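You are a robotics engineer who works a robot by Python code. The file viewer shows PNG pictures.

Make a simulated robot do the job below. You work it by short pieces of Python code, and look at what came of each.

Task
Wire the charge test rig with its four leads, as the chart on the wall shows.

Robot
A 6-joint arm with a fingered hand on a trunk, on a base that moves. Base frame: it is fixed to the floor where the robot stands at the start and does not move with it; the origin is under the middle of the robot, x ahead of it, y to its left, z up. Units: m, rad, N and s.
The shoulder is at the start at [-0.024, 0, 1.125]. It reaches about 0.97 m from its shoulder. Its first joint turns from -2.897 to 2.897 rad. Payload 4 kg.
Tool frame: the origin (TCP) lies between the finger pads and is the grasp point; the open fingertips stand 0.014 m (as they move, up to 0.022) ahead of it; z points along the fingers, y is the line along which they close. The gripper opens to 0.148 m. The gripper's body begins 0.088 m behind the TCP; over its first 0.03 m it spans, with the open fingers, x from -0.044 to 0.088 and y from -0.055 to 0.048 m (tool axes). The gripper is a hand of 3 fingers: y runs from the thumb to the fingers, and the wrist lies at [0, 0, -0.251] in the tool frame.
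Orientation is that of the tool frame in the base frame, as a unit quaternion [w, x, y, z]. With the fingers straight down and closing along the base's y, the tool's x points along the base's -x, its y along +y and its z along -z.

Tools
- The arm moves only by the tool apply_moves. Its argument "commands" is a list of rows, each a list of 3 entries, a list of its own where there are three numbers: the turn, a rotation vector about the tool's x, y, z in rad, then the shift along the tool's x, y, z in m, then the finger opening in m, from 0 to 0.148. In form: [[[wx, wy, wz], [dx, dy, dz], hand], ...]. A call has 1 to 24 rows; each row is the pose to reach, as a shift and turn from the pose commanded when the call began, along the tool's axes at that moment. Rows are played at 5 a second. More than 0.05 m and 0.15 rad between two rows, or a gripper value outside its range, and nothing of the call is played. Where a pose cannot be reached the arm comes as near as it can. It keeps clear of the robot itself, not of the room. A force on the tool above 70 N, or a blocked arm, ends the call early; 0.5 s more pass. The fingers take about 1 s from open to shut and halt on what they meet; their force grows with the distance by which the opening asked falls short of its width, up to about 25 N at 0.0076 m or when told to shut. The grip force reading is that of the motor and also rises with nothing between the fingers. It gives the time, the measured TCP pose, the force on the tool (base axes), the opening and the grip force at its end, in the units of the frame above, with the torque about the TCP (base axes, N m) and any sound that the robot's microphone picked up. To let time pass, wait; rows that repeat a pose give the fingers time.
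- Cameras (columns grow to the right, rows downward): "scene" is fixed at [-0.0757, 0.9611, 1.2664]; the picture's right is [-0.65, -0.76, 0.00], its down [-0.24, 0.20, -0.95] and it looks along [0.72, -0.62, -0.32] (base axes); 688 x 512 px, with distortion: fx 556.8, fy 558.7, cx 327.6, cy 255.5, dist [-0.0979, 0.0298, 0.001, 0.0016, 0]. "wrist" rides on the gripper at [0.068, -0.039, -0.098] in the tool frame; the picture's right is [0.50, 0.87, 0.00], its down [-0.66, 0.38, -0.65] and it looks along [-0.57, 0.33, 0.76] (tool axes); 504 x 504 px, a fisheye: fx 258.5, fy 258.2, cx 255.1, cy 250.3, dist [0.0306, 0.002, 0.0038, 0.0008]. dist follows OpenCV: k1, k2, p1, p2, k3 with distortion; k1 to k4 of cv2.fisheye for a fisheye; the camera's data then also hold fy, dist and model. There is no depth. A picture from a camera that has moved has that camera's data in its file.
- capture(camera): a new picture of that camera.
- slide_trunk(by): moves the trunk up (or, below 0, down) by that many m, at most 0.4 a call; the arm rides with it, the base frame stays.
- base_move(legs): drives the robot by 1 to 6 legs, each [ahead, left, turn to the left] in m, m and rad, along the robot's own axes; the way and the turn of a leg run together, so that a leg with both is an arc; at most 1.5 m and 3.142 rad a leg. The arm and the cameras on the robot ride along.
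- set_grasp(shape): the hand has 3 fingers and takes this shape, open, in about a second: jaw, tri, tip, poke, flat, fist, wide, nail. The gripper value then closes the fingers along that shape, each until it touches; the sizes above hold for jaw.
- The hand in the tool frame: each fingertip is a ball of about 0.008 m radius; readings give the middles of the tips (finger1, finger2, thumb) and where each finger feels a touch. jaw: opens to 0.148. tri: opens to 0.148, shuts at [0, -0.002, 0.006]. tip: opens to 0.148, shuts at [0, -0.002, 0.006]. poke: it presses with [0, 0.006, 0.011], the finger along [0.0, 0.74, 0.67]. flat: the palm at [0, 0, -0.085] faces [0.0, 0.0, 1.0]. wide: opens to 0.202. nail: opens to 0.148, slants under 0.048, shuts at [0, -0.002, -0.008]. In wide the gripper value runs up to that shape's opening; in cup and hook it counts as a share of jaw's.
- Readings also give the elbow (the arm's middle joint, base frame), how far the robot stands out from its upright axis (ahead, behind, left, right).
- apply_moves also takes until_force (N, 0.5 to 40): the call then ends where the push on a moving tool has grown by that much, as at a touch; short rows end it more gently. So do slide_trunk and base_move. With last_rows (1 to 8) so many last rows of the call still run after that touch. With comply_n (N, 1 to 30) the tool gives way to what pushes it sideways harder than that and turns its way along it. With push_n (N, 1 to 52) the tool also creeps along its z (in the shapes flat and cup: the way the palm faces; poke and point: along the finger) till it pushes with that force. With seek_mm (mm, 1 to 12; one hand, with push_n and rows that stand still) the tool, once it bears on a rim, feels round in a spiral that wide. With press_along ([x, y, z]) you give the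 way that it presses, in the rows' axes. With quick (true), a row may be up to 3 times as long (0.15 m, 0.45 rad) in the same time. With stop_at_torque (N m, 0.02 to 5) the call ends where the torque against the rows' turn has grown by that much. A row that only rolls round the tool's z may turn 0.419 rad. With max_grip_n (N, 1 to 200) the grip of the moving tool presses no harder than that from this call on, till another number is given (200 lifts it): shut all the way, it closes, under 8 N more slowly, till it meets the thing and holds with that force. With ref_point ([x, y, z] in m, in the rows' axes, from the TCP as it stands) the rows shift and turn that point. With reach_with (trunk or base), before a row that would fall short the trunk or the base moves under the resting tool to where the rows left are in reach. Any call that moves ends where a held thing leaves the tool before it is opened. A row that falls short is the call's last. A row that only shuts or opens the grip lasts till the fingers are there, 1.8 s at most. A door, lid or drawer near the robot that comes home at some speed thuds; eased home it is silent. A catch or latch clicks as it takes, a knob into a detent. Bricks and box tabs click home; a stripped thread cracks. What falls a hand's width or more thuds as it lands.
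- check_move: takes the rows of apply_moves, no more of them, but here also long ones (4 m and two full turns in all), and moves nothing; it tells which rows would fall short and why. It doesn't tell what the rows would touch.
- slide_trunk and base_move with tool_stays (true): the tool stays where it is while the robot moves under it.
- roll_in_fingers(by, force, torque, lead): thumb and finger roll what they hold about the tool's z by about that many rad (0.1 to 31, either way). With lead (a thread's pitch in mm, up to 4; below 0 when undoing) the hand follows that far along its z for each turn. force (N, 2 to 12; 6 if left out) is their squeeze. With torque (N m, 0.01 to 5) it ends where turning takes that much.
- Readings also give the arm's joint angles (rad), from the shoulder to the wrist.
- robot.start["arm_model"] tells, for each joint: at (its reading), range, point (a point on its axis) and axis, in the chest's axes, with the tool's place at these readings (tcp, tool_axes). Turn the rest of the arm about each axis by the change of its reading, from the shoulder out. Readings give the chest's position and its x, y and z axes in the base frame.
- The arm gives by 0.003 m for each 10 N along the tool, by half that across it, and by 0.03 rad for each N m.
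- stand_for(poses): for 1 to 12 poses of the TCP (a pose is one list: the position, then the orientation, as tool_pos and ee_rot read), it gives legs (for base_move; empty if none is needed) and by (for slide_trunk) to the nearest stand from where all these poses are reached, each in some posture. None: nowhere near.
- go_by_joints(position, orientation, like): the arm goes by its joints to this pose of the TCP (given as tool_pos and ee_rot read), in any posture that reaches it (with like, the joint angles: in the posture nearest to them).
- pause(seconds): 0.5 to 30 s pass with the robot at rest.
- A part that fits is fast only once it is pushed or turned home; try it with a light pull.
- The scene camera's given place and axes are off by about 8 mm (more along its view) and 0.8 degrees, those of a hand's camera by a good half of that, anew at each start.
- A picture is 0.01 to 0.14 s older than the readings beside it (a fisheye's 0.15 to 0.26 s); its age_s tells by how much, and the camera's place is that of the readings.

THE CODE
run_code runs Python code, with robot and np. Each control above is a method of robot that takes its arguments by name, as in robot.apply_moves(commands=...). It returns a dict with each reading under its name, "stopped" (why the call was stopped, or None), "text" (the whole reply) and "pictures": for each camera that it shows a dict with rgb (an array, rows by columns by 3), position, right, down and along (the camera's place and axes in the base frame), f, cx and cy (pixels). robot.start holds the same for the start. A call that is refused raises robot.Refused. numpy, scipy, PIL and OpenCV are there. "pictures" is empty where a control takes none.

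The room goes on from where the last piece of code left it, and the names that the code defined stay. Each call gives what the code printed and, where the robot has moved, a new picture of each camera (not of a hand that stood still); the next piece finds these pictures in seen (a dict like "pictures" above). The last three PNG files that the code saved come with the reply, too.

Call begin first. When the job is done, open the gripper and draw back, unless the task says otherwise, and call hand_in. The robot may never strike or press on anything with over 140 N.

Request:
begin()

```text
The code runs in /workdir/runs/start0.
t: 0.0
tool_pos: [0.3333, 0.0871, 1.179]
ee_rot: [0.0, 0.001, 1.0, 0.0]
wrist_force: [0.6, 0.0, 0.6]
moment: [0.0, 0.02, 0.01]
gripper_width: 0.1478
finger_force: 0.1
shape: jaw
fingertips: [[0.0708, 0.0412, 0.0056], [-0.0713, 0.0412, 0.0057], [0.0, -0.0825, 0.0062]]
joint angles: [-0.271, -0.154, 0.0, 1.909, -0.037, 1.258, -1.29]
elbow: [0.0084, -0.0049, 1.5018]
trunk travel left (down, up): [-0.275, 0.042]
robot x, y, heading: [-0.0003, -0.0016, -0.003]
stands out: [0.417, 0.278, 0.39, 0.26]
chest position: [-0.0544, 0.0004, 1.1291]
chest axes: [[0.9912, 0.0, -0.1322], [0.0, 1.0, 0.0], [0.1322, 0.0, 0.9912]]
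at 0 s; pictures: scene, wrist
```

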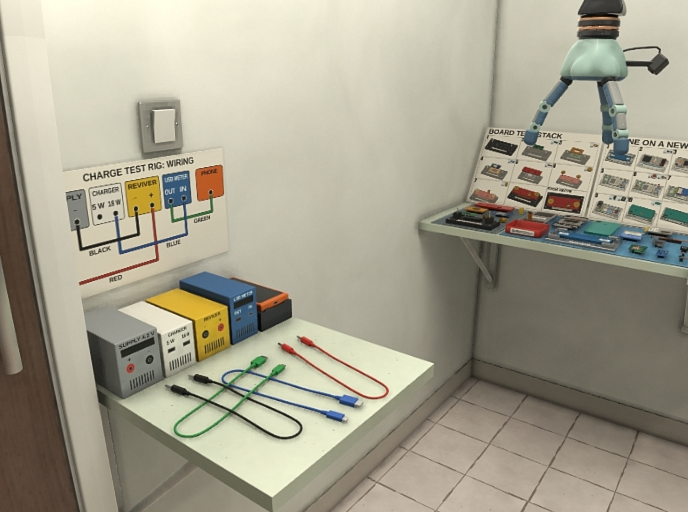

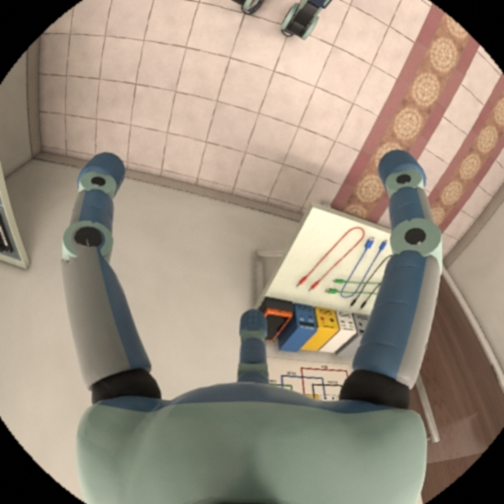

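```python
import json, time
print({k:(v if k not in('pictures',) else None) for k,v in robot.start.items()})
for c,p in robot.start['pictures'].items():
    print(c,{k:v for k,v in p.items() if k!='rgb'})
from PIL import Image
im=Image.fromarray(robot.start['pictures']['scene']['rgb'])
im.crop((50,130,450,512)).resize((1400,1337),Image.LANCZOS).save('a.png')
import os; print(os.listdir('.'))
```

```text
{'stopped': None, 'text': 't: 0.0\ntool_pos: [0.3333, 0.0871, 1.179]\nee_rot: [0.0, 0.001, 1.0, 0.0]\nwrist_force: [0.6, 0.0, 0.6]\nmoment: [0.0, 0.02, 0.01]\ngripper_width: 0.1478\nfinger_force: 0.1\nshape: jaw\nfingertips: [[0.0708, 0.0412, 0.0056], [-0.0713, 0.0412, 0.0057], [0.0, -0.0825, 0.0062]]\njoint angles: [-0.271, -0.154, 0.0, 1.909, -0.037, 1.258, -1.29]\nelbow: [0.0084, -0.0049, 1.5018]\ntrunk travel left (down, up): [-0.275, 0.042]\nrobot x, y, heading: [-0.0003, -0.0016, -0.003]\nstands out: [0.417, 0.278, 0.39, 0.26]\nchest position: [-0.0544, 0.0004, 1.1291]\nchest axes: [[0.9912, 0.0, -0.1322], [0.0, 1.0, 0.0], [0.1322, 0.0, 0.9912]]', 't': 0.0, 'tool_pos': [0.3333, 0.0871, 1.179], 'ee_rot': [0.0, 0.001, 1.0, 0.0], 'wrist_force': [0.6, 0.0, 0.6], 'moment': [0.0, 0.02, 0.01], 'gripper_width': 0.1478, 'finger_force': 0.1, 'shape': 'jaw', 'fingertips': [[0.0708, 0.0412, 0.0056], [-0.0713, 0.0412, 0.0057], [0.0, -0.0825, 0.0062]], 'joint angles': [-0.271, -0.154, 0.0, 1.909, -0.037, 1.258, -1.29], 'elbow': [0.0084, -0.0049, 1.5018], 'trunk travel left (down, up)': [-0.275, 0.042], 'robot x, y, heading': [-0.0003, -0.0016, -0.003], 'stands out': [0.417, 0.278, 0.39, 0.26], 'chest position': [-0.0544, 0.0004, 1.1291], 'chest axes': [[0.9912, 0.0, -0.1322], [0.0, 1.0, 0.0], [0.1322, 0.0, 0.9912]], 'pictures': None, 'arm_model': {'at': [-0.27122, -0.15289, 0.0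, 1.90904, -0.03718, 1.25786, -1.29032], 'range': [[-2.86234, 2.86234], [-1.46608, 2.05949], [0.0, 0.0], [0.03491, 2.56563], [-2.86234, 2.86234], [-2.00713, 2.00713], [-3.00197, 3.00197]], 'point': [[0.03, 0.0, -0.1675], [0.03, 0.0, 0.0], [0.0135, -0.0046, 0.111], [0.0112, -0.0052, 0.3758], [0.1227, 0.0258, 0.3928], [0.3453, 0.0877, 0.3495], [0.3545, 0.0877, 0.2801]], 'axis': [[0.0, 0.0, -1.0], [-0.2679, 0.9635, 0.0], [0.0, 0.0, 0.0], [-0.2679, 0.9635, 0.0], [0.9469, 0.2633, -0.1843], [-0.2743, 0.9609, -0.0366], [0.1322, 0.0, -0.9912]], 'slides': [False, False, False, False, False, False, False], 'tcp': [0.3784, 0.0876, 0.101], 'tool_axes': [[-0.9912, 0.0, -0.1322], [0.0, 1.0, 0.0], [0.1322, 0.0, -0.9912]]}}
scene {'position': array([-0.0757,  0.9611,  1.2664]), 'right': array([-0.6487, -0.761 ,  0.    ]), 'down': array([-0.2402,  0.2048, -0.9489]), 'along': array([ 0.7221, -0.6155, -0.3157]), 'f': 556.8, 'cx': 327.6, 'cy': 255.5, 'fy': 558.7, 'dist': array([-0.0979,  0.0298,  0.001 ,  0.0016,  0.    ]), 'model': 'radial', 'age_s': 0.097}
wrist {'position': array([0.2657, 0.0473, 1.2778]), 'right': array([-4.996e-01,  8.662e-01, -7.000e-04]), 'down': array([0.6558, 0.3789, 0.653 ]), 'along': array([ 0.5659,  0.3258, -0.7574]), 'f': 258.5, 'cx': 255.1, 'cy': 250.3, 'fy': 258.2, 'dist': array([0.0306, 0.002 , 0.0038, 0.0008]), 'model': 'fisheye', 'age_s': 0.174}
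['now.json', '.link', '.new', 'a.png', '.mark', '.shown', 'printed.txt', 'pics']
at 0 s; pictures: a.png
```

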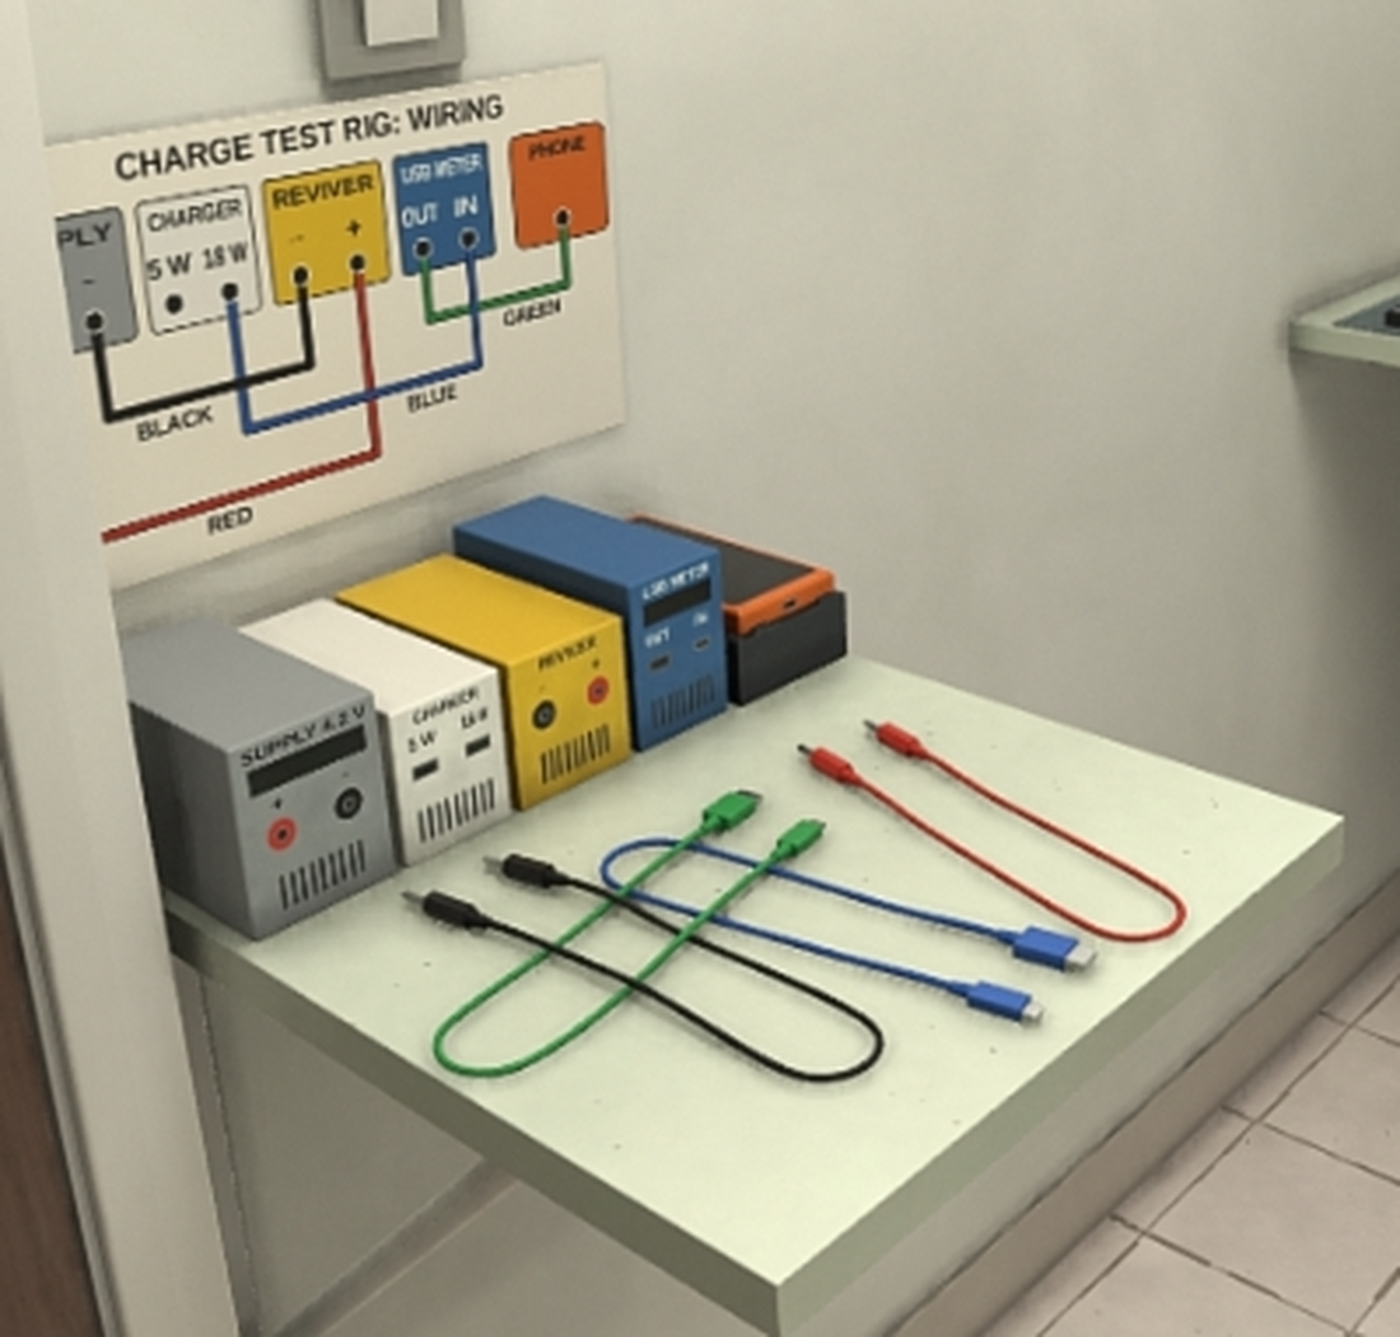

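```python
lib = r'''
import numpy as np, cv2, pickle
from PIL import Image, ImageDraw
from scipy.spatial.transform import Rotation as Rot
np.set_printoptions(precision=4, suppress=True, linewidth=150)
def Kof(p): return np.array([[p['f'],0,p['cx']],[0,p['fy'],p['cy']],[0,0,1.]])
def Rc(p):
    M=np.array([p['right'],p['down'],p['along']]).T
    u,s,vt=np.linalg.svd(M); return u@vt
def camray(p,uv):
    uv=np.array(uv,float).reshape(-1,1,2)
    if p['model']=='fisheye':
        x=(uv[:,0,0]-p['cx'])/p['f']; y=(uv[:,0,1]-p['cy'])/p['fy']
        td=np.hypot(x,y); t=td.copy(); k=p['dist']
        for i in range(20):
            t=td/(1+k[0]*t**2+k[1]*t**4+k[2]*t**6+k[3]*t**8)
        s=np.sin(t)/np.maximum(td,1e-9)
        return np.c_[x*s,y*s,np.cos(t)]
    n=cv2.undistortPoints(uv,Kof(p),np.array(p['dist'],float))[:,0]
    d=np.c_[n,np.ones(len(n))]; return d/np.linalg.norm(d,axis=1)[:,None]
def ray(p,uv):
    d=camray(p,uv)@Rc(p).T
    return d[0] if np.ndim(uv)==1 else d
def camproj(p,X):
    if p['model']=='fisheye':
        r=np.hypot(X[:,0],X[:,1]); t=np.arctan2(r,X[:,2]); k=p['dist']
        td=t*(1+k[0]*t**2+k[1]*t**4+k[2]*t**6+k[3]*t**8)
        s=td/np.maximum(r,1e-12)
        return np.c_[p['cx']+p['f']*X[:,0]*s,p['cy']+p['fy']*X[:,1]*s]
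    x=X[:,0]/X[:,2]; y=X[:,1]/X[:,2]; k1,k2,p1,p2,k3=p['dist']; r2=x*x+y*y
    s=1+k1*r2+k2*r2*r2+k3*r2**3
    return np.c_[p['cx']+p['f']*(x*s+2*p1*x*y+p2*(r2+2*x*x)),p['cy']+p['fy']*(y*s+p1*(r2+2*y*y)+2*p2*x*y)]
def proj(p,P):
    P=np.array(P,float); X=(P.reshape(-1,3)-p['position'])@Rc(p)
    o=camproj(p,X); return o[0] if P.ndim==1 else o
def tri(obs):
    A=np.zeros((3,3)); b=np.zeros(3)
    for p,uv in obs:
        d=ray(p,uv); M=np.eye(3)-np.outer(d,d); A+=M; b+=M@p['position']
    X=np.linalg.solve(A,b)
    return X,[np.round(proj(p,X)-np.array(uv),1) for p,uv in obs]
def onplane(p,uv,axis,val):
    d=ray(p,uv); t=(val-p['position'][axis])/d[...,axis]
    return p['position']+d*np.array(t)[...,None]
def q2R(q): return Rot.from_quat([q[1],q[2],q[3],q[0]]).as_matrix()
def R2q(R):
    q=Rot.from_matrix(R).as_quat(); return [float(q[3]),float(q[0]),float(q[1]),float(q[2])]
def crop(p,box,scale,name,marks=(),grid=10):
    rgb=p['rgb'] if isinstance(p,dict) else p
    x0,y0,x1,y1=box
    im=Image.fromarray(rgb).crop(box).resize((int((x1-x0)*scale),int((y1-y0)*scale)),Image.BICUBIC)
    d=ImageDraw.Draw(im)
    if grid:
        for x in range((x0//grid+1)*grid,x1,grid):
            X=(x-x0+.5)*scale; d.line([(X,0),(X,6)],fill=(255,0,255)); d.text((X-8,7),str(x),fill=(255,0,255))
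        for y in range((y0//grid+1)*grid,y1,grid):
            Y=(y-y0+.5)*scale; d.line([(0,Y),(6,Y)],fill=(255,0,255)); d.text((8,Y-5),str(y),fill=(255,0,255))
    for m in marks:
        X=(m[0]-x0+.5)*scale; Y=(m[1]-y0+.5)*scale
        d.line([(X-5,Y),(X+5,Y)],fill=(255,0,255)); d.line([(X,Y-5),(X,Y+5)],fill=(255,0,255))
    if name: im.save(name)
    return im
'''
open('lib.py','w').write(lib); exec(lib)
S0=robot.start['pictures']['scene']; W0=robot.start['pictures']['wrist']
crop(W0,(240,190,420,410),6,'a.png')
print(tri([(S0,(433,363)),(W0,(313,207))]))
print(tri([(S0,(306,341)),(W0,(302,282))]))
```

```text
(array([0.4429, 0.2932, 0.8055]), [array([-3.1, -2.5]), array([ 0.5, -3. ])])
(array([0.6396, 0.4087, 0.811 ]), [array([-2.6, -3.5]), array([ 0.3, -2.9])])
at 0 s; pictures: a.png
```

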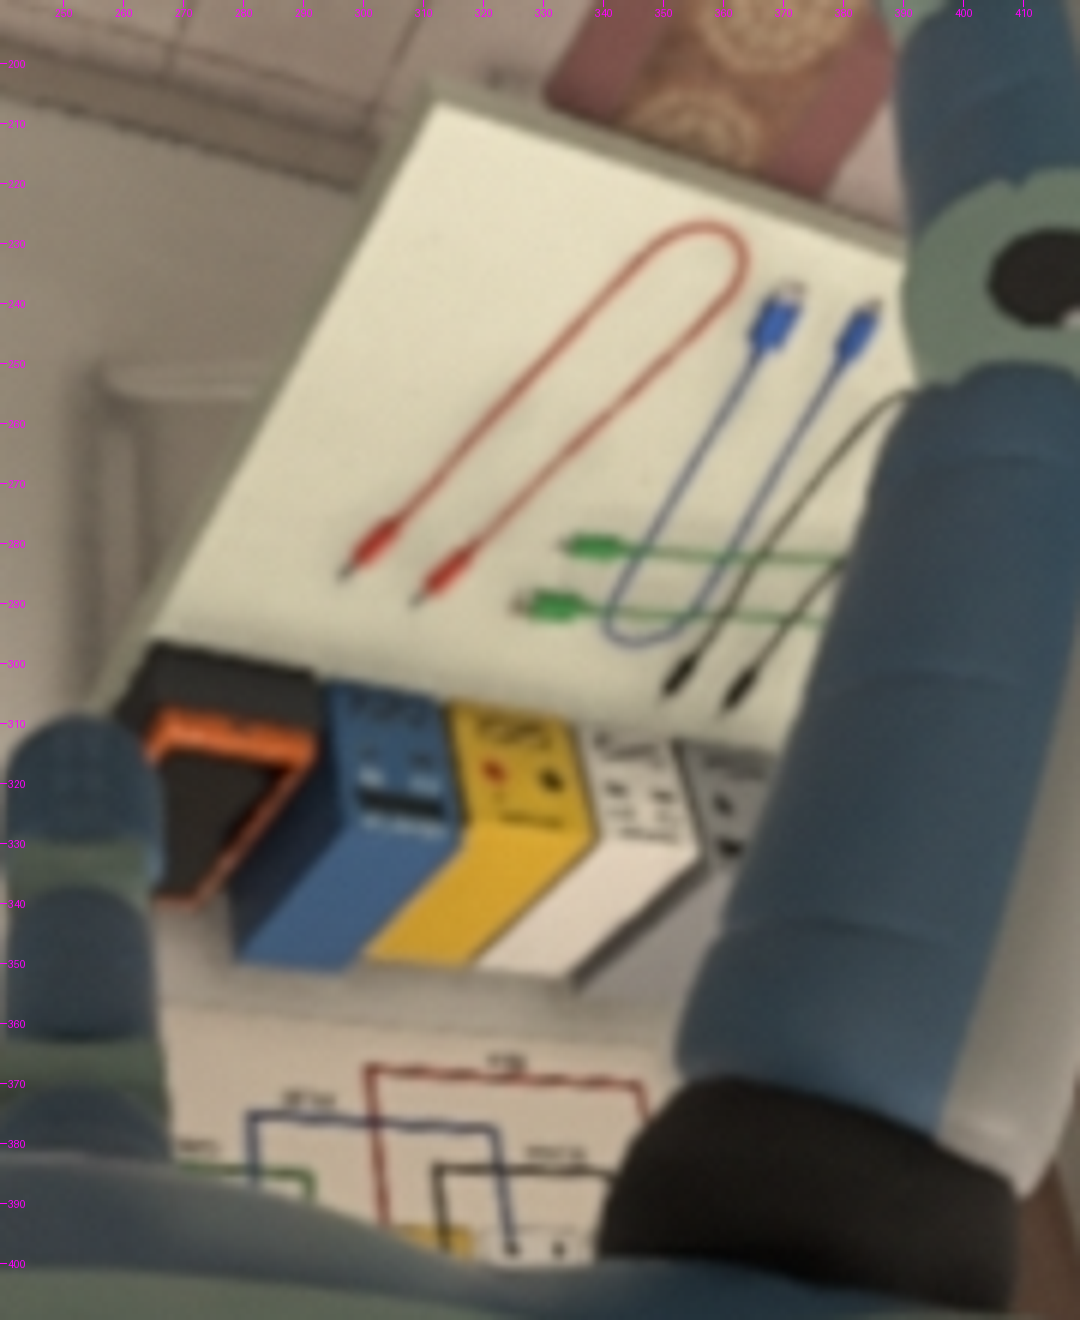

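```python
def sc(x,y): return (50+x/3.5,130+y/3.5)
pts={'cornerR':sc(1343,817),'cornerL':sc(780,1285),'supplyL':sc(255,940),'supplyR':sc(400,870),'phoneR':sc(848,655),'blueL':sc(640,750),
'redA':sc(895,738),'redB':sc(830,765),'greenA':sc(735,810),'greenC':sc(800,838),'blkA':sc(450,908),'blkB':sc(530,870),'blueA':sc(1047,947),'blueC':sc(1000,1003)}
for k,v in pts.items(): print(k,onplane(S0,v,2,0.81))
print(robot.stand_for(poses=[[0.55,0.55,0.85,0,0,1,0]]))
```

```text
cornerR [0.4273 0.3025 0.81  ]
cornerL [0.3484 0.6818 0.81  ]
supplyL [0.6558 0.7373 0.81  ]
supplyR [0.6698 0.6639 0.81  ]
phoneR [0.724  0.3701 0.81  ]
blueL [0.7006 0.5191 0.81  ]
redA [0.6282 0.4124 0.81  ]
redB [0.6262 0.455  0.81  ]
greenA [0.6189 0.5165 0.81  ]
greenC [0.5779 0.5081 0.81  ]
blkA [0.6264 0.6607 0.81  ]
blkB [0.6325 0.6182 0.81  ]
blueA [0.438  0.4819 0.81  ]
blueC [0.4206 0.5233 0.81  ]
{'stopped': None, 'text': 'legs: [[0.15, 0.15, 0.0]]\nby: 0.0', 'legs': [[0.15, 0.15, 0.0]], 'by': 0.0, 'pictures': {}}
at 0 s; pictures: scene, wrist
```

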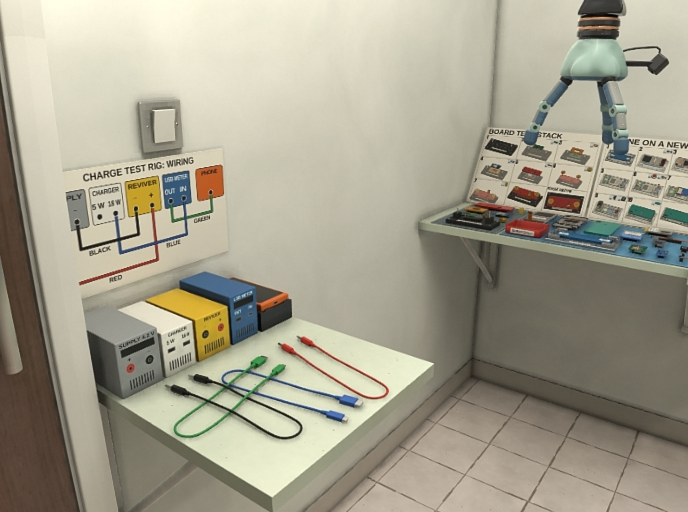

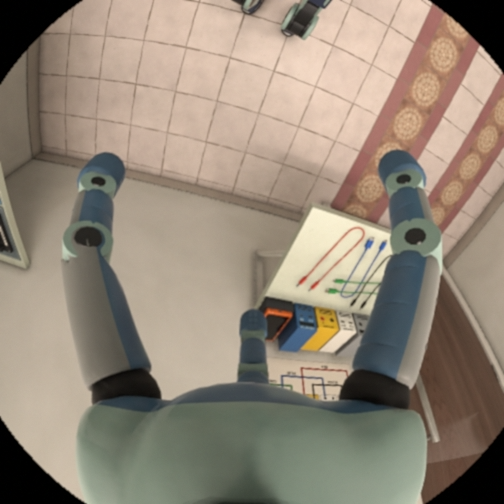

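```python
lib2=r'''
def ortho(p,O,ex,ey,w,h,res):
    # picture of the plane O+ex*i+ey*j ; w,h in m
    I,J=np.meshgrid(np.arange(0,w,res),np.arange(0,h,res))
    P=np.array(O)+I[...,None]*np.array(ex)+J[...,None]*np.array(ey)
    X=(P.reshape(-1,3)-p['position'])@Rc(p)
    uv=camproj(p,X)
    if p['model']!='fisheye': uv[(X[:,2]<=0)|(np.hypot(X[:,0],X[:,1])>X[:,2])]=-10
    uv=uv.reshape(*I.shape,2).astype(np.float32)
    return cv2.remap(p['rgb'],uv[...,0],uv[...,1],cv2.INTER_CUBIC)
'''
open('lib.py','a').write(lib2); exec(lib2)
a=ortho(W0,(1.6,2,0),(0,-1,0),(-1,0,0),3.6,3,0.004)
im=Image.fromarray(a); d=ImageDraw.Draw(im)
for x in np.arange(-1,1.6,.5):
    for y in np.arange(-1.5,2.1,.5):
        X=(2-y)/.004;Y=(1.6-x)/.004; d.ellipse([X-2,Y-2,X+2,Y+2],fill=(255,0,0)); d.text((X+3,Y),f'{x:.1f},{y:.1f}',fill=(255,0,0))
im.save('a.png')
```

```text
at 0 s; pictures: a.png
```

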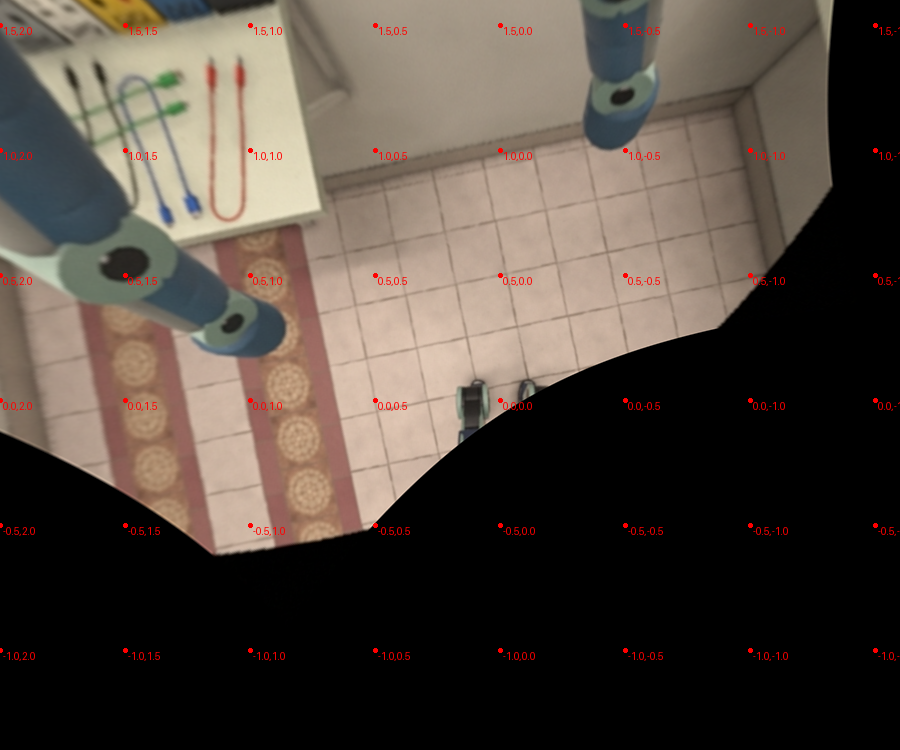

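```python
def hold(g,n=1,**k): return robot.apply_moves(commands=[[[0,0,0],[0,0,0],g]]*n,**k)
ims=[]
for sh in ['jaw','tip','nail']:
    r=robot.set_grasp(shape=sh)
    for g in [0.06,0.04,0.03,0.02,0.012,0.005,0.0]:
        r=hold(g)
        print(sh,g,r['gripper_width'],r['finger_force'],r['fingertips'])
        if g in (0.03,0.012):
            ims.append(np.hstack([r['pictures']['wrist']['rgb'],cv2.resize(r['pictures']['scene']['rgb'][0:200,490:688],(504,504),interpolation=cv2.INTER_CUBIC)]))
print(r['text'])
Image.fromarray(np.vstack([np.hstack(ims[i:i+2]) for i in (0,2,4)])).save('a.png')
```

```text
jaw 0.06 0.0595 0.1 [[0.0302, 0.0175, 0.0062], [-0.0309, 0.0173, 0.0061], [0.0003, -0.0378, 0.0061]]
jaw 0.04 0.0392 0.0 [[0.0238, 0.0139, 0.0055], [-0.0241, 0.0138, 0.0063], [0.0007, -0.028, 0.0058]]
jaw 0.03 0.03 0.1 [[0.019, 0.0113, 0.0047], [-0.0191, 0.0105, 0.0051], [-0.0005, -0.0216, 0.006]]
Traceback (most recent call last):
  File "code5", line 10, in <module>
    ims.append(np.hstack([r['pictures']['wrist']['rgb'],cv2.resize(r['pictures']['scene']['rgb'][0:200,490:688],(504,504),interpolation=cv2.INTER_CUBIC)]))
                          ~~~~~~~~~~~~~^^^^^^^^^
KeyError: 'wrist'
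at 5 s; pictures: scene, wrist
```

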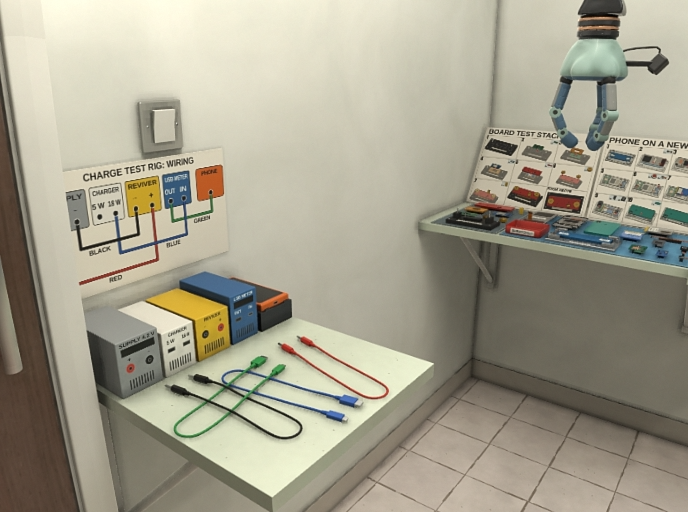

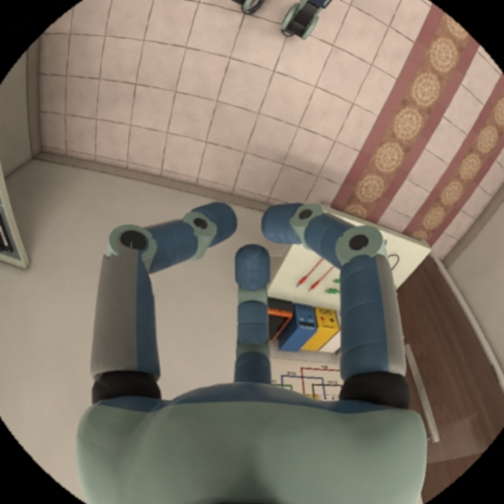

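```python
def cap(c):
    r=robot.capture(camera=c); return r['pictures'][c]
ims=[]
for sh in ['jaw','tip','nail']:
    r=robot.set_grasp(shape=sh)
    for g in [0.06,0.04,0.03,0.02,0.012,0.005,0.0]:
        r=hold(g)
        print(sh,g,r['gripper_width'],r['finger_force'],r['fingertips'])
        if g in (0.03,0.012):
            time.sleep(.3)
            ims.append(np.hstack([cap('wrist')['rgb'],cv2.resize(cap('scene')['rgb'][0:200,490:688],(504,504),interpolation=cv2.INTER_CUBIC)]))
print(r['text'])
Image.fromarray(np.vstack([np.hstack(ims[i:i+2]) for i in (0,2,4)])).save('a.png')
```

```text
jaw 0.06 0.0593 0.0 [[0.0321, 0.0192, 0.0064], [-0.0314, 0.0187, 0.0057], [-0.0001, -0.0379, 0.0062]]
jaw 0.04 0.0376 0.1 [[0.0188, 0.0104, 0.0038], [-0.0195, 0.0109, 0.0038], [-0.0005, -0.0236, 0.0055]]
jaw 0.03 0.0292 0.0 [[0.0182, 0.0104, 0.0054], [-0.0182, 0.0098, 0.0044], [0.0002, -0.0213, 0.0054]]
jaw 0.02 0.0198 0.1 [[0.0145, 0.0078, 0.0055], [-0.0136, 0.0081, 0.0048], [0.0, -0.0166, 0.006]]
jaw 0.012 0.0123 0.1 [[0.007, 0.0035, 0.0011], [-0.0059, 0.0036, 0.0025], [0.0007, -0.008, 0.0033]]
jaw 0.005 0.0076 10.7 [[0.0072, 0.0037, 0.0041], [-0.0069, 0.004, 0.0033], [0.0002, -0.0092, 0.0053]]
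jaw 0.0 0.0001 25.2 [[0.0052, 0.0027, 0.0045], [-0.0045, 0.0025, 0.0041], [0.0001, -0.0064, 0.0063]]
tip 0.06 0.0526 0.0 [[0.0267, 0.0154, 0.0048], [-0.026, 0.0153, 0.0047], [0.0004, -0.0342, 0.005]]
tip 0.04 0.0399 0.0 [[0.0238, 0.0138, 0.0062], [-0.0238, 0.0145, 0.0063], [0.0002, -0.0274, 0.006]]
tip 0.03 0.0302 0.2 [[0.0184, 0.0097, 0.0052], [-0.0183, 0.0104, 0.0051], [0.0006, -0.022, 0.0052]]
tip 0.02 0.0189 0.1 [[0.0148, 0.0087, 0.0066], [-0.0151, 0.0087, 0.0064], [-0.0004, -0.0173, 0.0065]]
tip 0.012 0.0104 0.1 [[0.0066, 0.0042, 0.0038], [-0.0068, 0.0045, 0.0043], [0.0005, -0.0109, 0.0041]]
tip 0.005 0.0052 0.0 [[0.0079, 0.0055, 0.0052], [-0.008, 0.0056, 0.006], [0.0, -0.0099, 0.0062]]
tip 0.0 0.0001 25.1 [[0.0051, 0.0031, 0.006], [-0.0052, 0.0028, 0.0059], [-0.0005, -0.0063, 0.0059]]
nail 0.06 0.042 0.1 [[0.0212, 0.0125, -0.0044], [-0.0227, 0.013, -0.0045], [-0.0001, -0.0301, -0.0008]]
nail 0.04 0.0397 0.1 [[0.0256, 0.0142, -0.0081], [-0.0248, 0.0144, -0.008], [-0.0004, -0.0284, -0.008]]
nail 0.03 0.0289 0.0 [[0.018, 0.01, -0.0095], [-0.0177, 0.0093, -0.0094], [0.0002, -0.023, -0.0089]]
nail 0.02 0.0195 0.0 [[0.0136, 0.0078, -0.0097], [-0.0126, 0.0081, -0.0102], [0.0003, -0.0178, -0.0087]]
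nail 0.012 0.0119 0.1 [[0.0105, 0.006, -0.0088], [-0.01, 0.0068, -0.0088], [-0.0004, -0.0136, -0.0084]]
nail 0.005 0.0055 0.1 [[0.0055, 0.0038, -0.0114], [-0.0059, 0.003, -0.0111], [-0.0001, -0.0087, -0.0106]]
nail 0.0 0.0001 25.2 [[0.0053, 0.0028, -0.0078], [-0.0064, 0.0024, -0.0093], [-0.0007, -0.0057, -0.0079]]
t: 33.9
tool_pos: [0.3333, 0.0871, 1.179]
ee_rot: [0.0, 0.001, 1.0, 0.0]
wrist_force: [-0.7, 0.1, -1.0]
mean force: [-0.01, 0.07, -0.04]
moment: [-0.01, -0.03, 0.01]
gripper_width: 0.0001
finger_force: 25.2
shape: nail
fingertips: [[0.0053, 0.0028, -0.0078], [-0.0064, 0.0024, -0.0093], [-0.0007, -0.0057, -0.0079]]
joint angles: [-0.271, -0.154, 0.0, 1.909, -0.037, 1.258, -1.29]
elbow: [0.0084, -0.0049, 1.5018]
joints allow a turn about the tool's z of: [4.189, -1.571]
trunk travel left (down, up): [-0.275, 0.042]
robot x, y, heading: [-0.0003, -0.0016, -0.003]
stands out: [0.392, 0.278, 0.39, 0.26]
chest position: [-0.0544, 0.0004, 1.1291]
chest axes: [[0.9912, 0.0, -0.1322], [0.0, 1.0, 0.0], [0.1322, 0.0, 0.9912]]
at 34 s; pictures: scene, wrist
```

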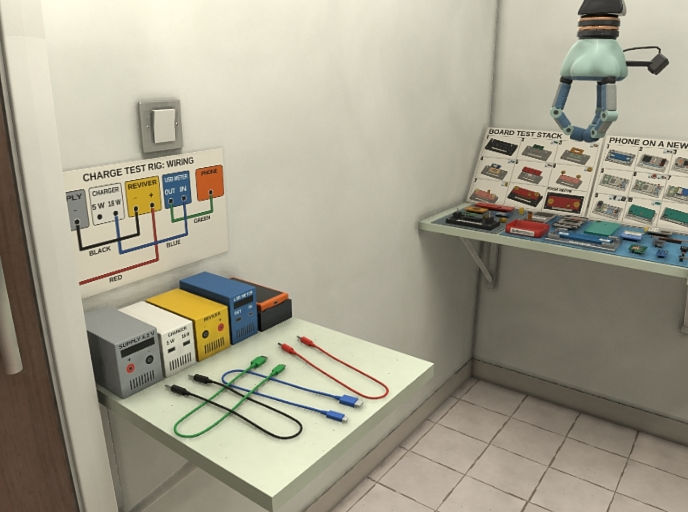

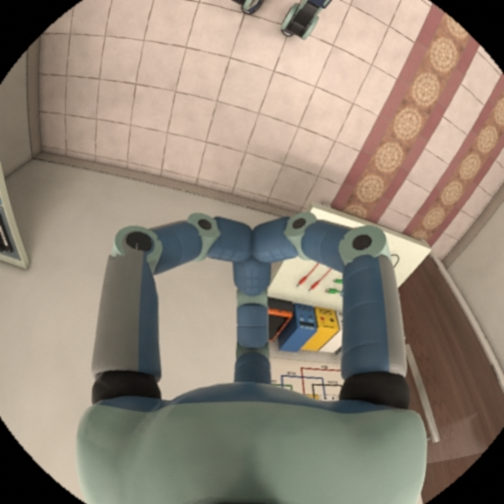

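View /workdir/runs/start0/a.png

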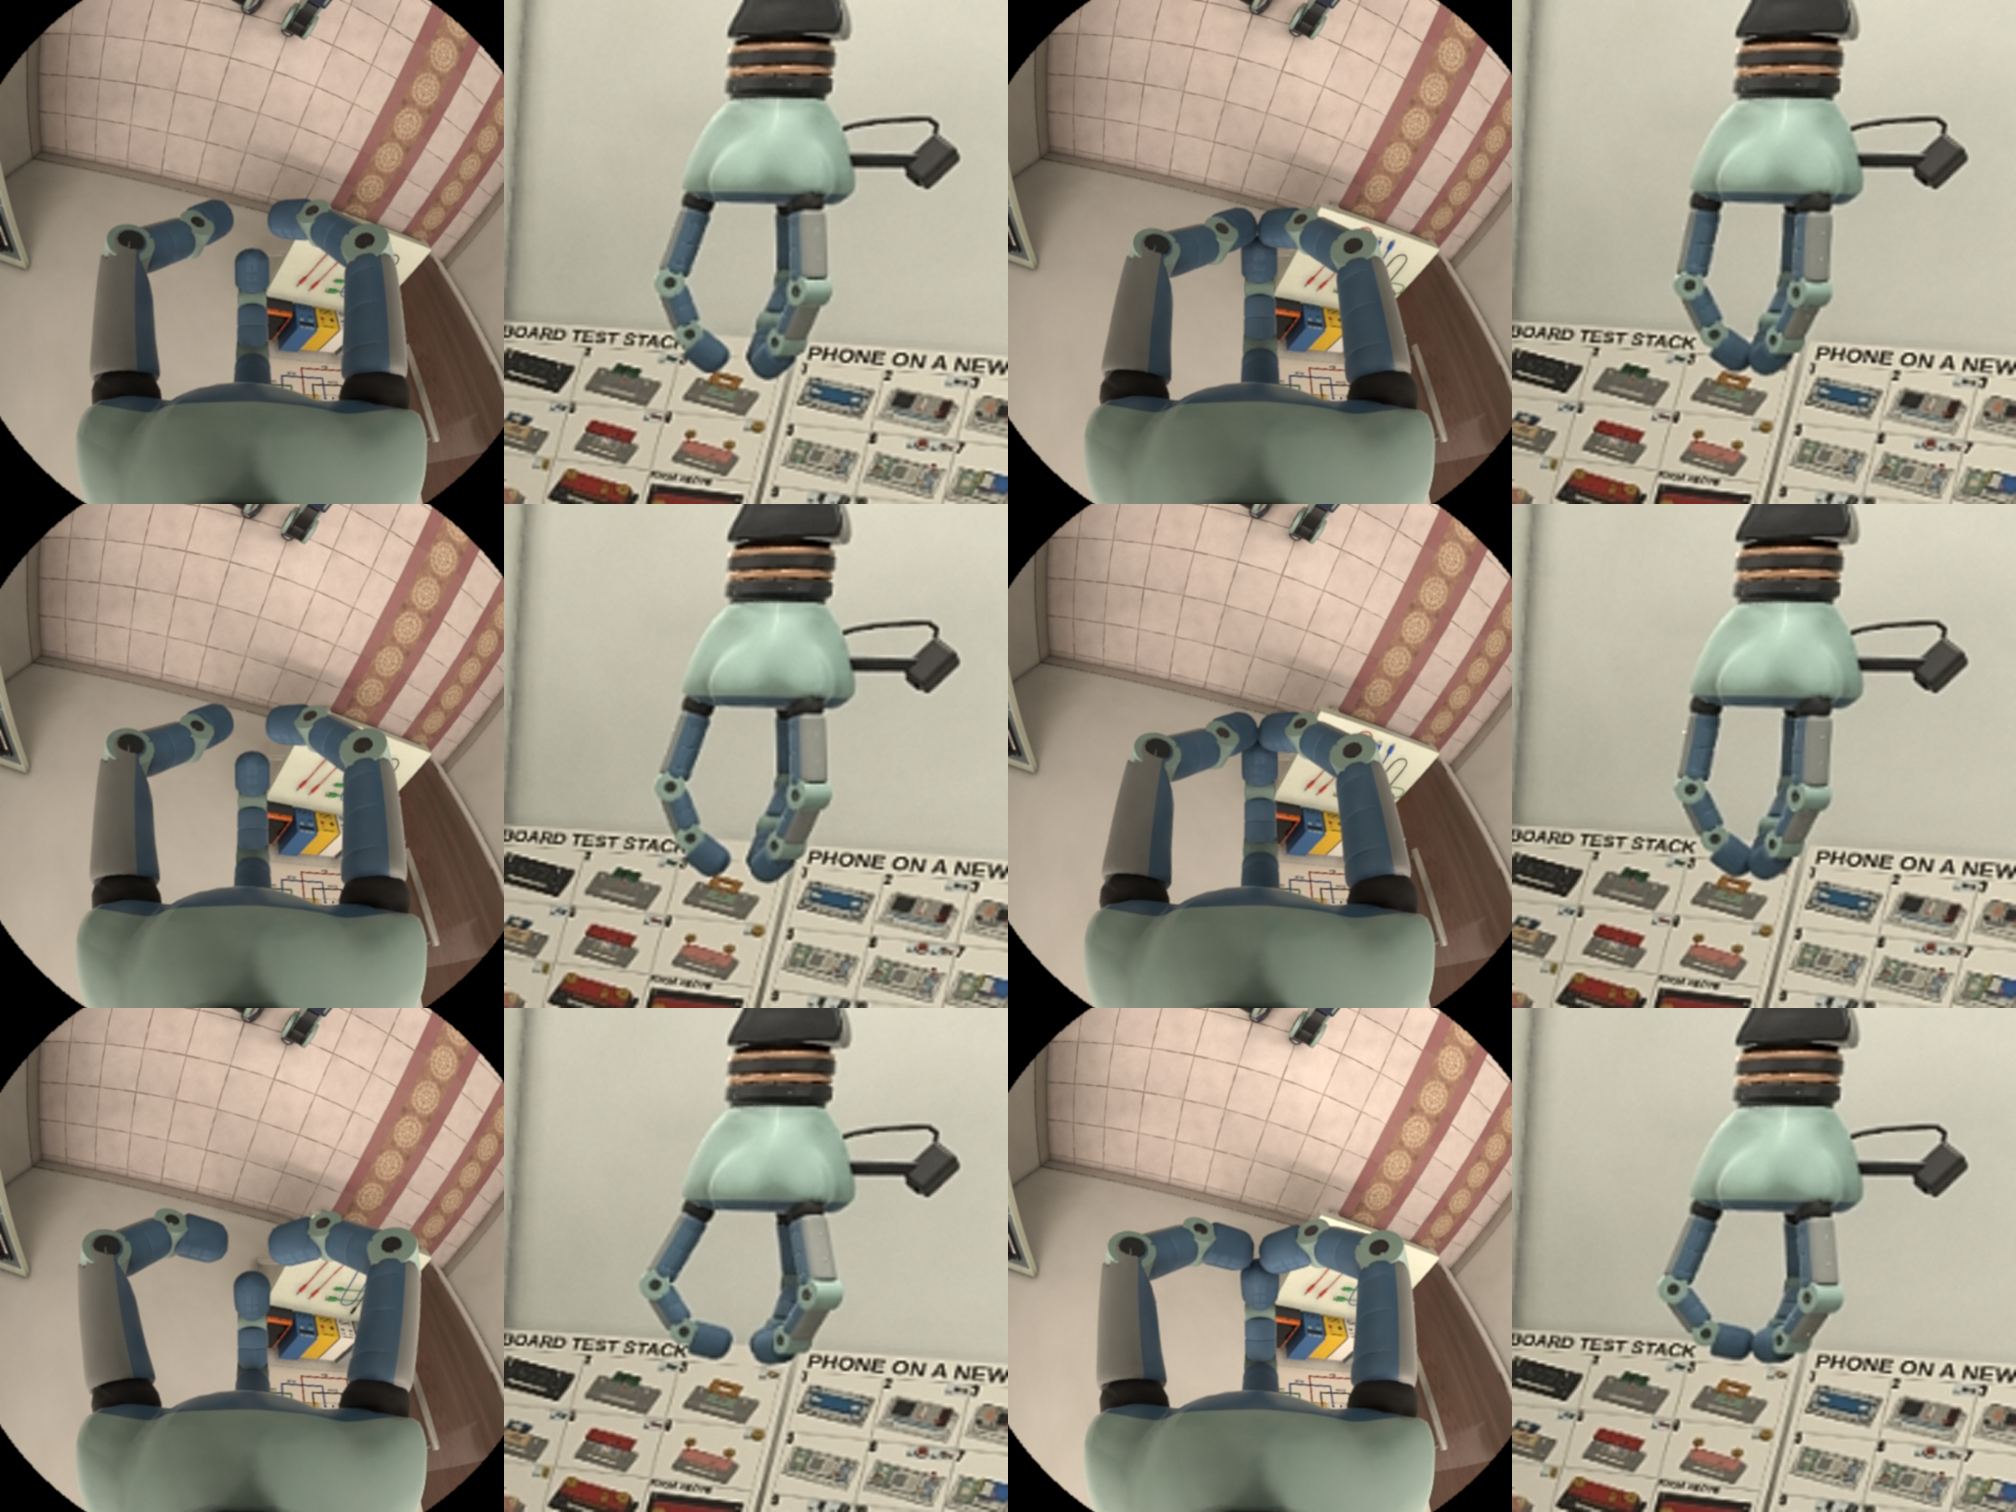

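```python
r=robot.set_grasp(shape='jaw')
r=robot.base_move(legs=[[0,0.22,0.0],[0,0,0.2]])
print(r['text'])
time.sleep(.4)
W1=cap('wrist'); S1=cap('scene')
print({k:v for k,v in W1.items() if k!='rgb'})
crop(W1,(0,0,504,504),2.2,'b.png',grid=50)
```

```text
t: 38.5
tool_pos: [0.3107, 0.3695, 1.1804]
ee_rot: [0.0, -0.097, 0.995, 0.001]
wrist_force: [-0.1, 0.7, 0.2]
moment: [0.01, -0.03, 0.02]
gripper_width: 0.1474
finger_force: 0.0
shape: jaw
fingertips: [[0.071, 0.041, 0.0058], [-0.0708, 0.0414, 0.0066], [-0.0001, -0.0822, 0.0057]]
joint angles: [-0.271, -0.154, 0.0, 1.909, -0.037, 1.258, -1.29]
elbow: [0.0088, 0.2182, 1.4979]
trunk travel left (down, up): [-0.275, 0.042]
robot x, y, heading: [-0.0021, 0.2185, 0.192]
stands out: [0.417, 0.278, 0.389, 0.26]
chest position: [-0.0527, 0.2088, 1.1293]
chest axes: [[0.9728, 0.19, -0.1322], [-0.1916, 0.9815, 0.0003], [0.1298, 0.025, 0.9912]]
{'position': array([0.252 , 0.3159, 1.2778]), 'right': array([-0.6558,  0.755 ,  0.0003]), 'down': array([0.5715, 0.4961, 0.6537]), 'along': array([ 0.4934,  0.4288, -0.7567]), 'f': 258.5, 'cx': 255.1, 'cy': 250.3, 'fy': 258.2, 'dist': array([0.0306, 0.002 , 0.0038, 0.0008]), 'model': 'fisheye', 'age_s': 0.177}
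at 38 s; pictures: scene, wrist, b.png
```

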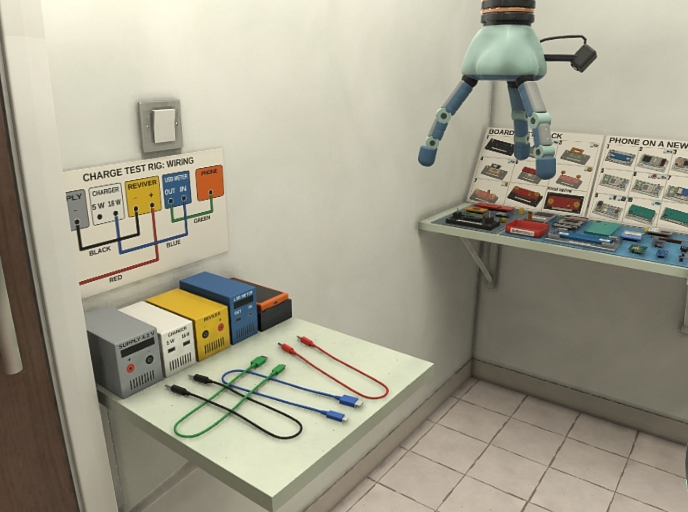

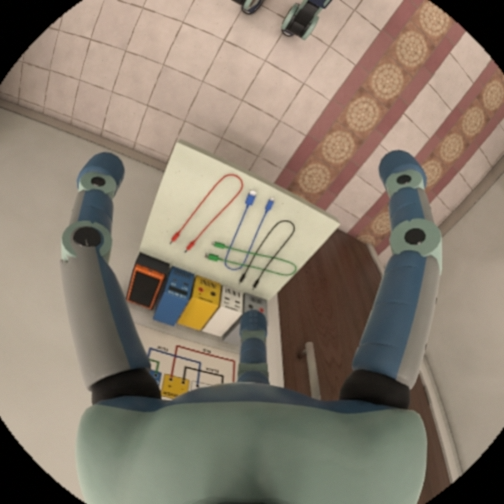

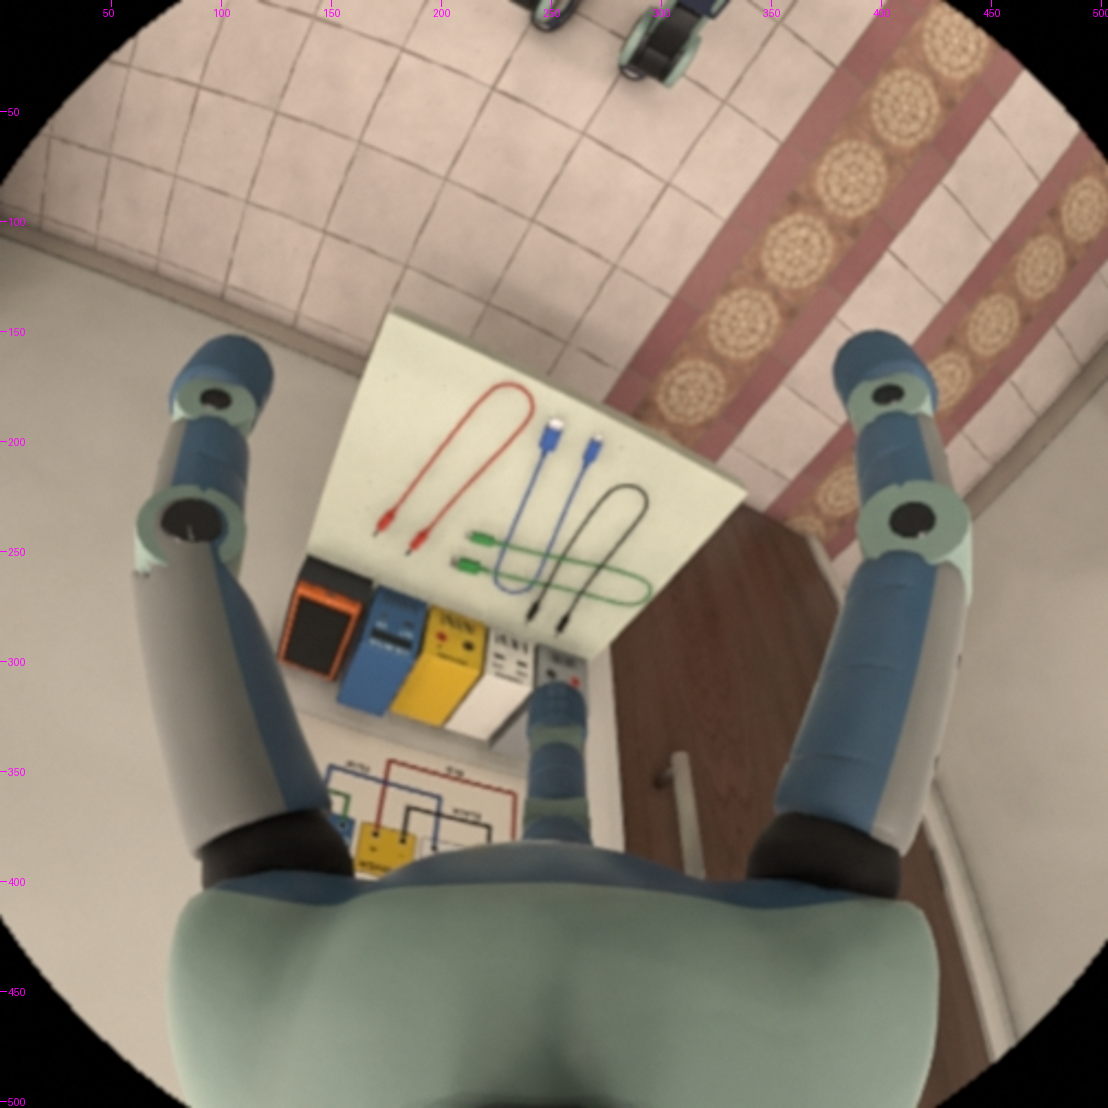

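```python
print('handle low',tri([(W1,(309,342)),(W0,(408,347)),(S0,(14,372))]))
print('cornerR',tri([(W1,(178,141)),(W0,(312,206.5)),(S0,(433.5,363))]))
print('cornerL',tri([(W1,(339,224)),(S0,(272.5,497))]))
print('red chart corner',tri([(W1,(176,345)),(W0,(301,367.3)),(S0,sc(376,455))]))
print('door floor',onplane(W1,(369,243),2,0),onplane(W1,(340,229),2,0))
r=robot.base_move(legs=[[0.09,0.17,0.0]])
print(r['text'])
```

```text
handle low (array([0.6496, 0.8741, 0.9147]), [array([1.5, 0.2]), array([-1.1, -1.9]), array([-1.7, -5.3])])
cornerR (array([0.4455, 0.2929, 0.8048]), [array([ 0.1, -2.6]), array([ 0.6, -1.9]), array([-4.7, -2.7])])
cornerL (array([0.3684, 0.6758, 0.799 ]), [array([ 0.8, -3.1]), array([-5. , -4.1])])
red chart corner (array([0.8783, 0.5699, 0.9374]), [array([ 0.9, -1.6]), array([-0.4, -0.2]), array([-1. , -2.9])])
door floor [0.5302 1.5794 0.    ] [0.6002 1.3276 0.    ]
t: 40.9
tool_pos: [0.3697, 0.5496, 1.1791]
ee_rot: [0.0, -0.097, 0.995, 0.001]
wrist_force: [0.1, 0.7, 0.0]
moment: [-0.03, -0.03, -0.01]
gripper_width: 0.1474
finger_force: 0.0
shape: jaw
fingertips: [[0.071, 0.041, 0.0058], [-0.0708, 0.0414, 0.0066], [-0.0001, -0.0822, 0.0057]]
joint angles: [-0.271, -0.154, 0.0, 1.909, -0.037, 1.258, -1.29]
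elbow: [0.061, 0.3971, 1.5005]
trunk travel left (down, up): [-0.275, 0.042]
robot x, y, heading: [0.059, 0.399, 0.196]
stands out: [0.418, 0.278, 0.39, 0.26]
chest position: [0.0046, 0.3893, 1.1289]
chest axes: [[0.9731, 0.1884, -0.1324], [-0.1901, 0.9818, -0.0004], [0.1299, 0.0256, 0.9912]]
at 41 s; pictures: scene, wrist
```

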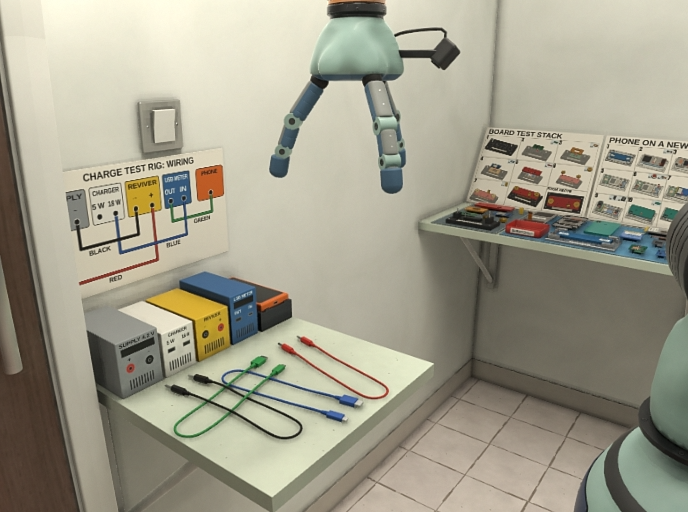

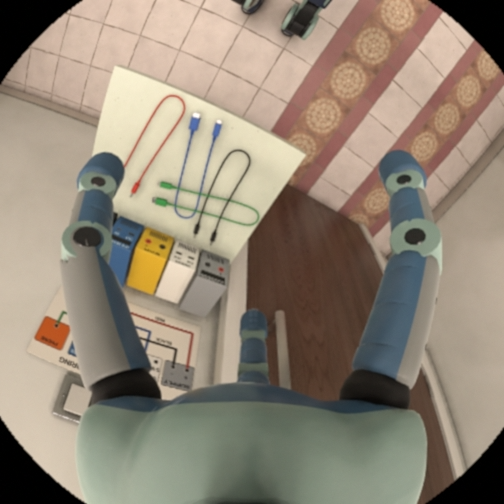

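```python
lib3=r'''
import time
TH=0.197
def rigaxes(th): return np.array([[np.cos(th),-np.sin(th),0],[np.sin(th),np.cos(th),0],[0,0,1.]])
RG=rigaxes(TH); OG=np.array([0.69,0.55,0.805])
def B(p): return OG+np.array(p,float)@RG.T      # rig -> base
def G(p): return (np.array(p,float)-OG)@RG      # base -> rig
def Rz(d): return Rot.from_euler('z',d,degrees=True).as_matrix()
def Ry(d): return Rot.from_euler('y',d,degrees=True).as_matrix()
def Rx(d): return Rot.from_euler('x',d,degrees=True).as_matrix()
RDOWN=np.diag([-1.,1,-1])
def ori(az,tilt=0,yaw=0,roll=0):
    # tool azimuth az (deg, in tool xy) points forward (rig u); tilt leans the fingers forward; yaw about vertical; roll about forward
    return RG@Rz(yaw)@Rx(roll)@Ry(-tilt)@np.diag([1.,-1,-1])@Rz(-az)
ST={'r':None,'g':0.148}
def upd(r): 
    ST['r']=r; return r
def pose():
    r=ST['r']; return np.array(r['tool_pos']),q2R(r['ee_rot'])
def rows_to(p,R,g,step=0.03,astep=0.1,n=None,p0=None,R0=None):
    if p0 is None: p0,R0=pose()
    d=R0.T@(np.array(p)-p0); w=Rot.from_matrix(R0.T@R).as_rotvec()
    if n is None: n=max(1,int(np.ceil(np.linalg.norm(d)/step)),int(np.ceil(np.linalg.norm(w)/astep)))
    return [[list(map(float,w*i/n)),list(map(float,d*i/n)),float(g)] for i in range(1,n+1)]
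def goto(p,R=None,g=None,step=0.03,astep=0.1,fix=True,**k):
    if g is None: g=ST['g']
    ST['g']=g
    if R is None: R=pose()[1]
    for it in range(8):
        rows=rows_to(p,R,g,step,astep); last=len(rows)<=24
        r=upd(robot.apply_moves(commands=rows[:24],**k))
        if r['stopped']:
            print('STOPPED',r['stopped']); return r
        if last: break
    e=np.linalg.norm(pose()[0]-p); a=Rot.from_matrix(pose()[1].T@R).magnitude()
    if e>0.003 or a>0.03: print('off by',e,a, [l for l in r['text'].split('\n') if 'short' in l])
    return r
def shift(d,g=None,step=0.03,**k):
    # d in rig axes, relative to the commanded pose
    if g is None: g=ST['g']
    ST['g']=g
    p,R=pose(); rows=rows_to(p+RG@np.array(d,float),R,g,step)
    r=upd(robot.apply_moves(commands=rows,**k))
    if r['stopped']: print('STOPPED',r['stopped'])
    return r
def grip(g,n=1,**k):
    ST['g']=g
    return upd(robot.apply_moves(commands=[[[0,0,0],[0,0,0],float(g)]]*n,**k))
def chk(p,R):
    rows=rows_to(p,R,ST['g'],n=8); return robot.check_move(commands=rows)['text']
PICS=[]
def snap(c='wrist',wait=0.35):
    if wait: time.sleep(wait)
    r=robot.capture(camera=c); p=dict(r['pictures'][c]); p['r']={k:v for k,v in ST['r'].items() if k!='pictures'}; p['id']=len(PICS); p['cam']=c
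    PICS.append(p); return p
def info(r=None):
    r=r or ST['r']
    print('tcp',G(r['tool_pos'])*1000,'F',np.array(r.get('mean force',r['wrist_force']))@RG,'w',r['gripper_width'],'ff',r['finger_force'],'q',r['joint angles'])
    for l in r['text'].split('\n'):
        if not l.startswith(('t:','tool_pos','ee_rot','wrist_force','mean force','moment','gripper_width','finger_force','shape','joint','elbow','trunk','robot x','stands','chest')): print('   ',l)
'''
open('lib.py','a').write(lib3); exec(lib3)
upd(r)
print(ori(150), pose()[1], G(pose()[0]))
print(chk(B([-0.2,0,0.2]),ori(150)))
r=goto(B([-0.2,0,0.2]),ori(150)); info()
p=snap(); crop(p,(0,0,504,504),2.2,'b.png',grid=50)
```

```text
[[-0.9471  0.3208  0.    ]
 [ 0.3208  0.9471  0.    ]
 [ 0.      0.     -1.    ]] [[-0.9812 -0.1931 -0.0002]
 [-0.1931  0.9812  0.002 ]
 [-0.0002  0.002  -1.    ]] [-0.3142  0.0623  0.3741]
every row is in reach
fingertips at the last pose, as now bent (base frame): [[0.439, 0.572, 0.999], [0.574, 0.526, 1.0], [0.467, 0.432, 1.0]]
tcp [-200.8822    1.0384  201.7   ] F [ 0.0198 -0.4118  0.1   ] w 0.1474 ff 0.0 q [-0.061, 0.283, 0.0, 1.864, -0.01, 0.864, -0.984]
    fingertips: [[0.071, 0.041, 0.0058], [-0.0708, 0.0414, 0.0066], [-0.0001, -0.0822, 0.0057]]
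at 43 s; pictures: scene, wrist, b.png
```

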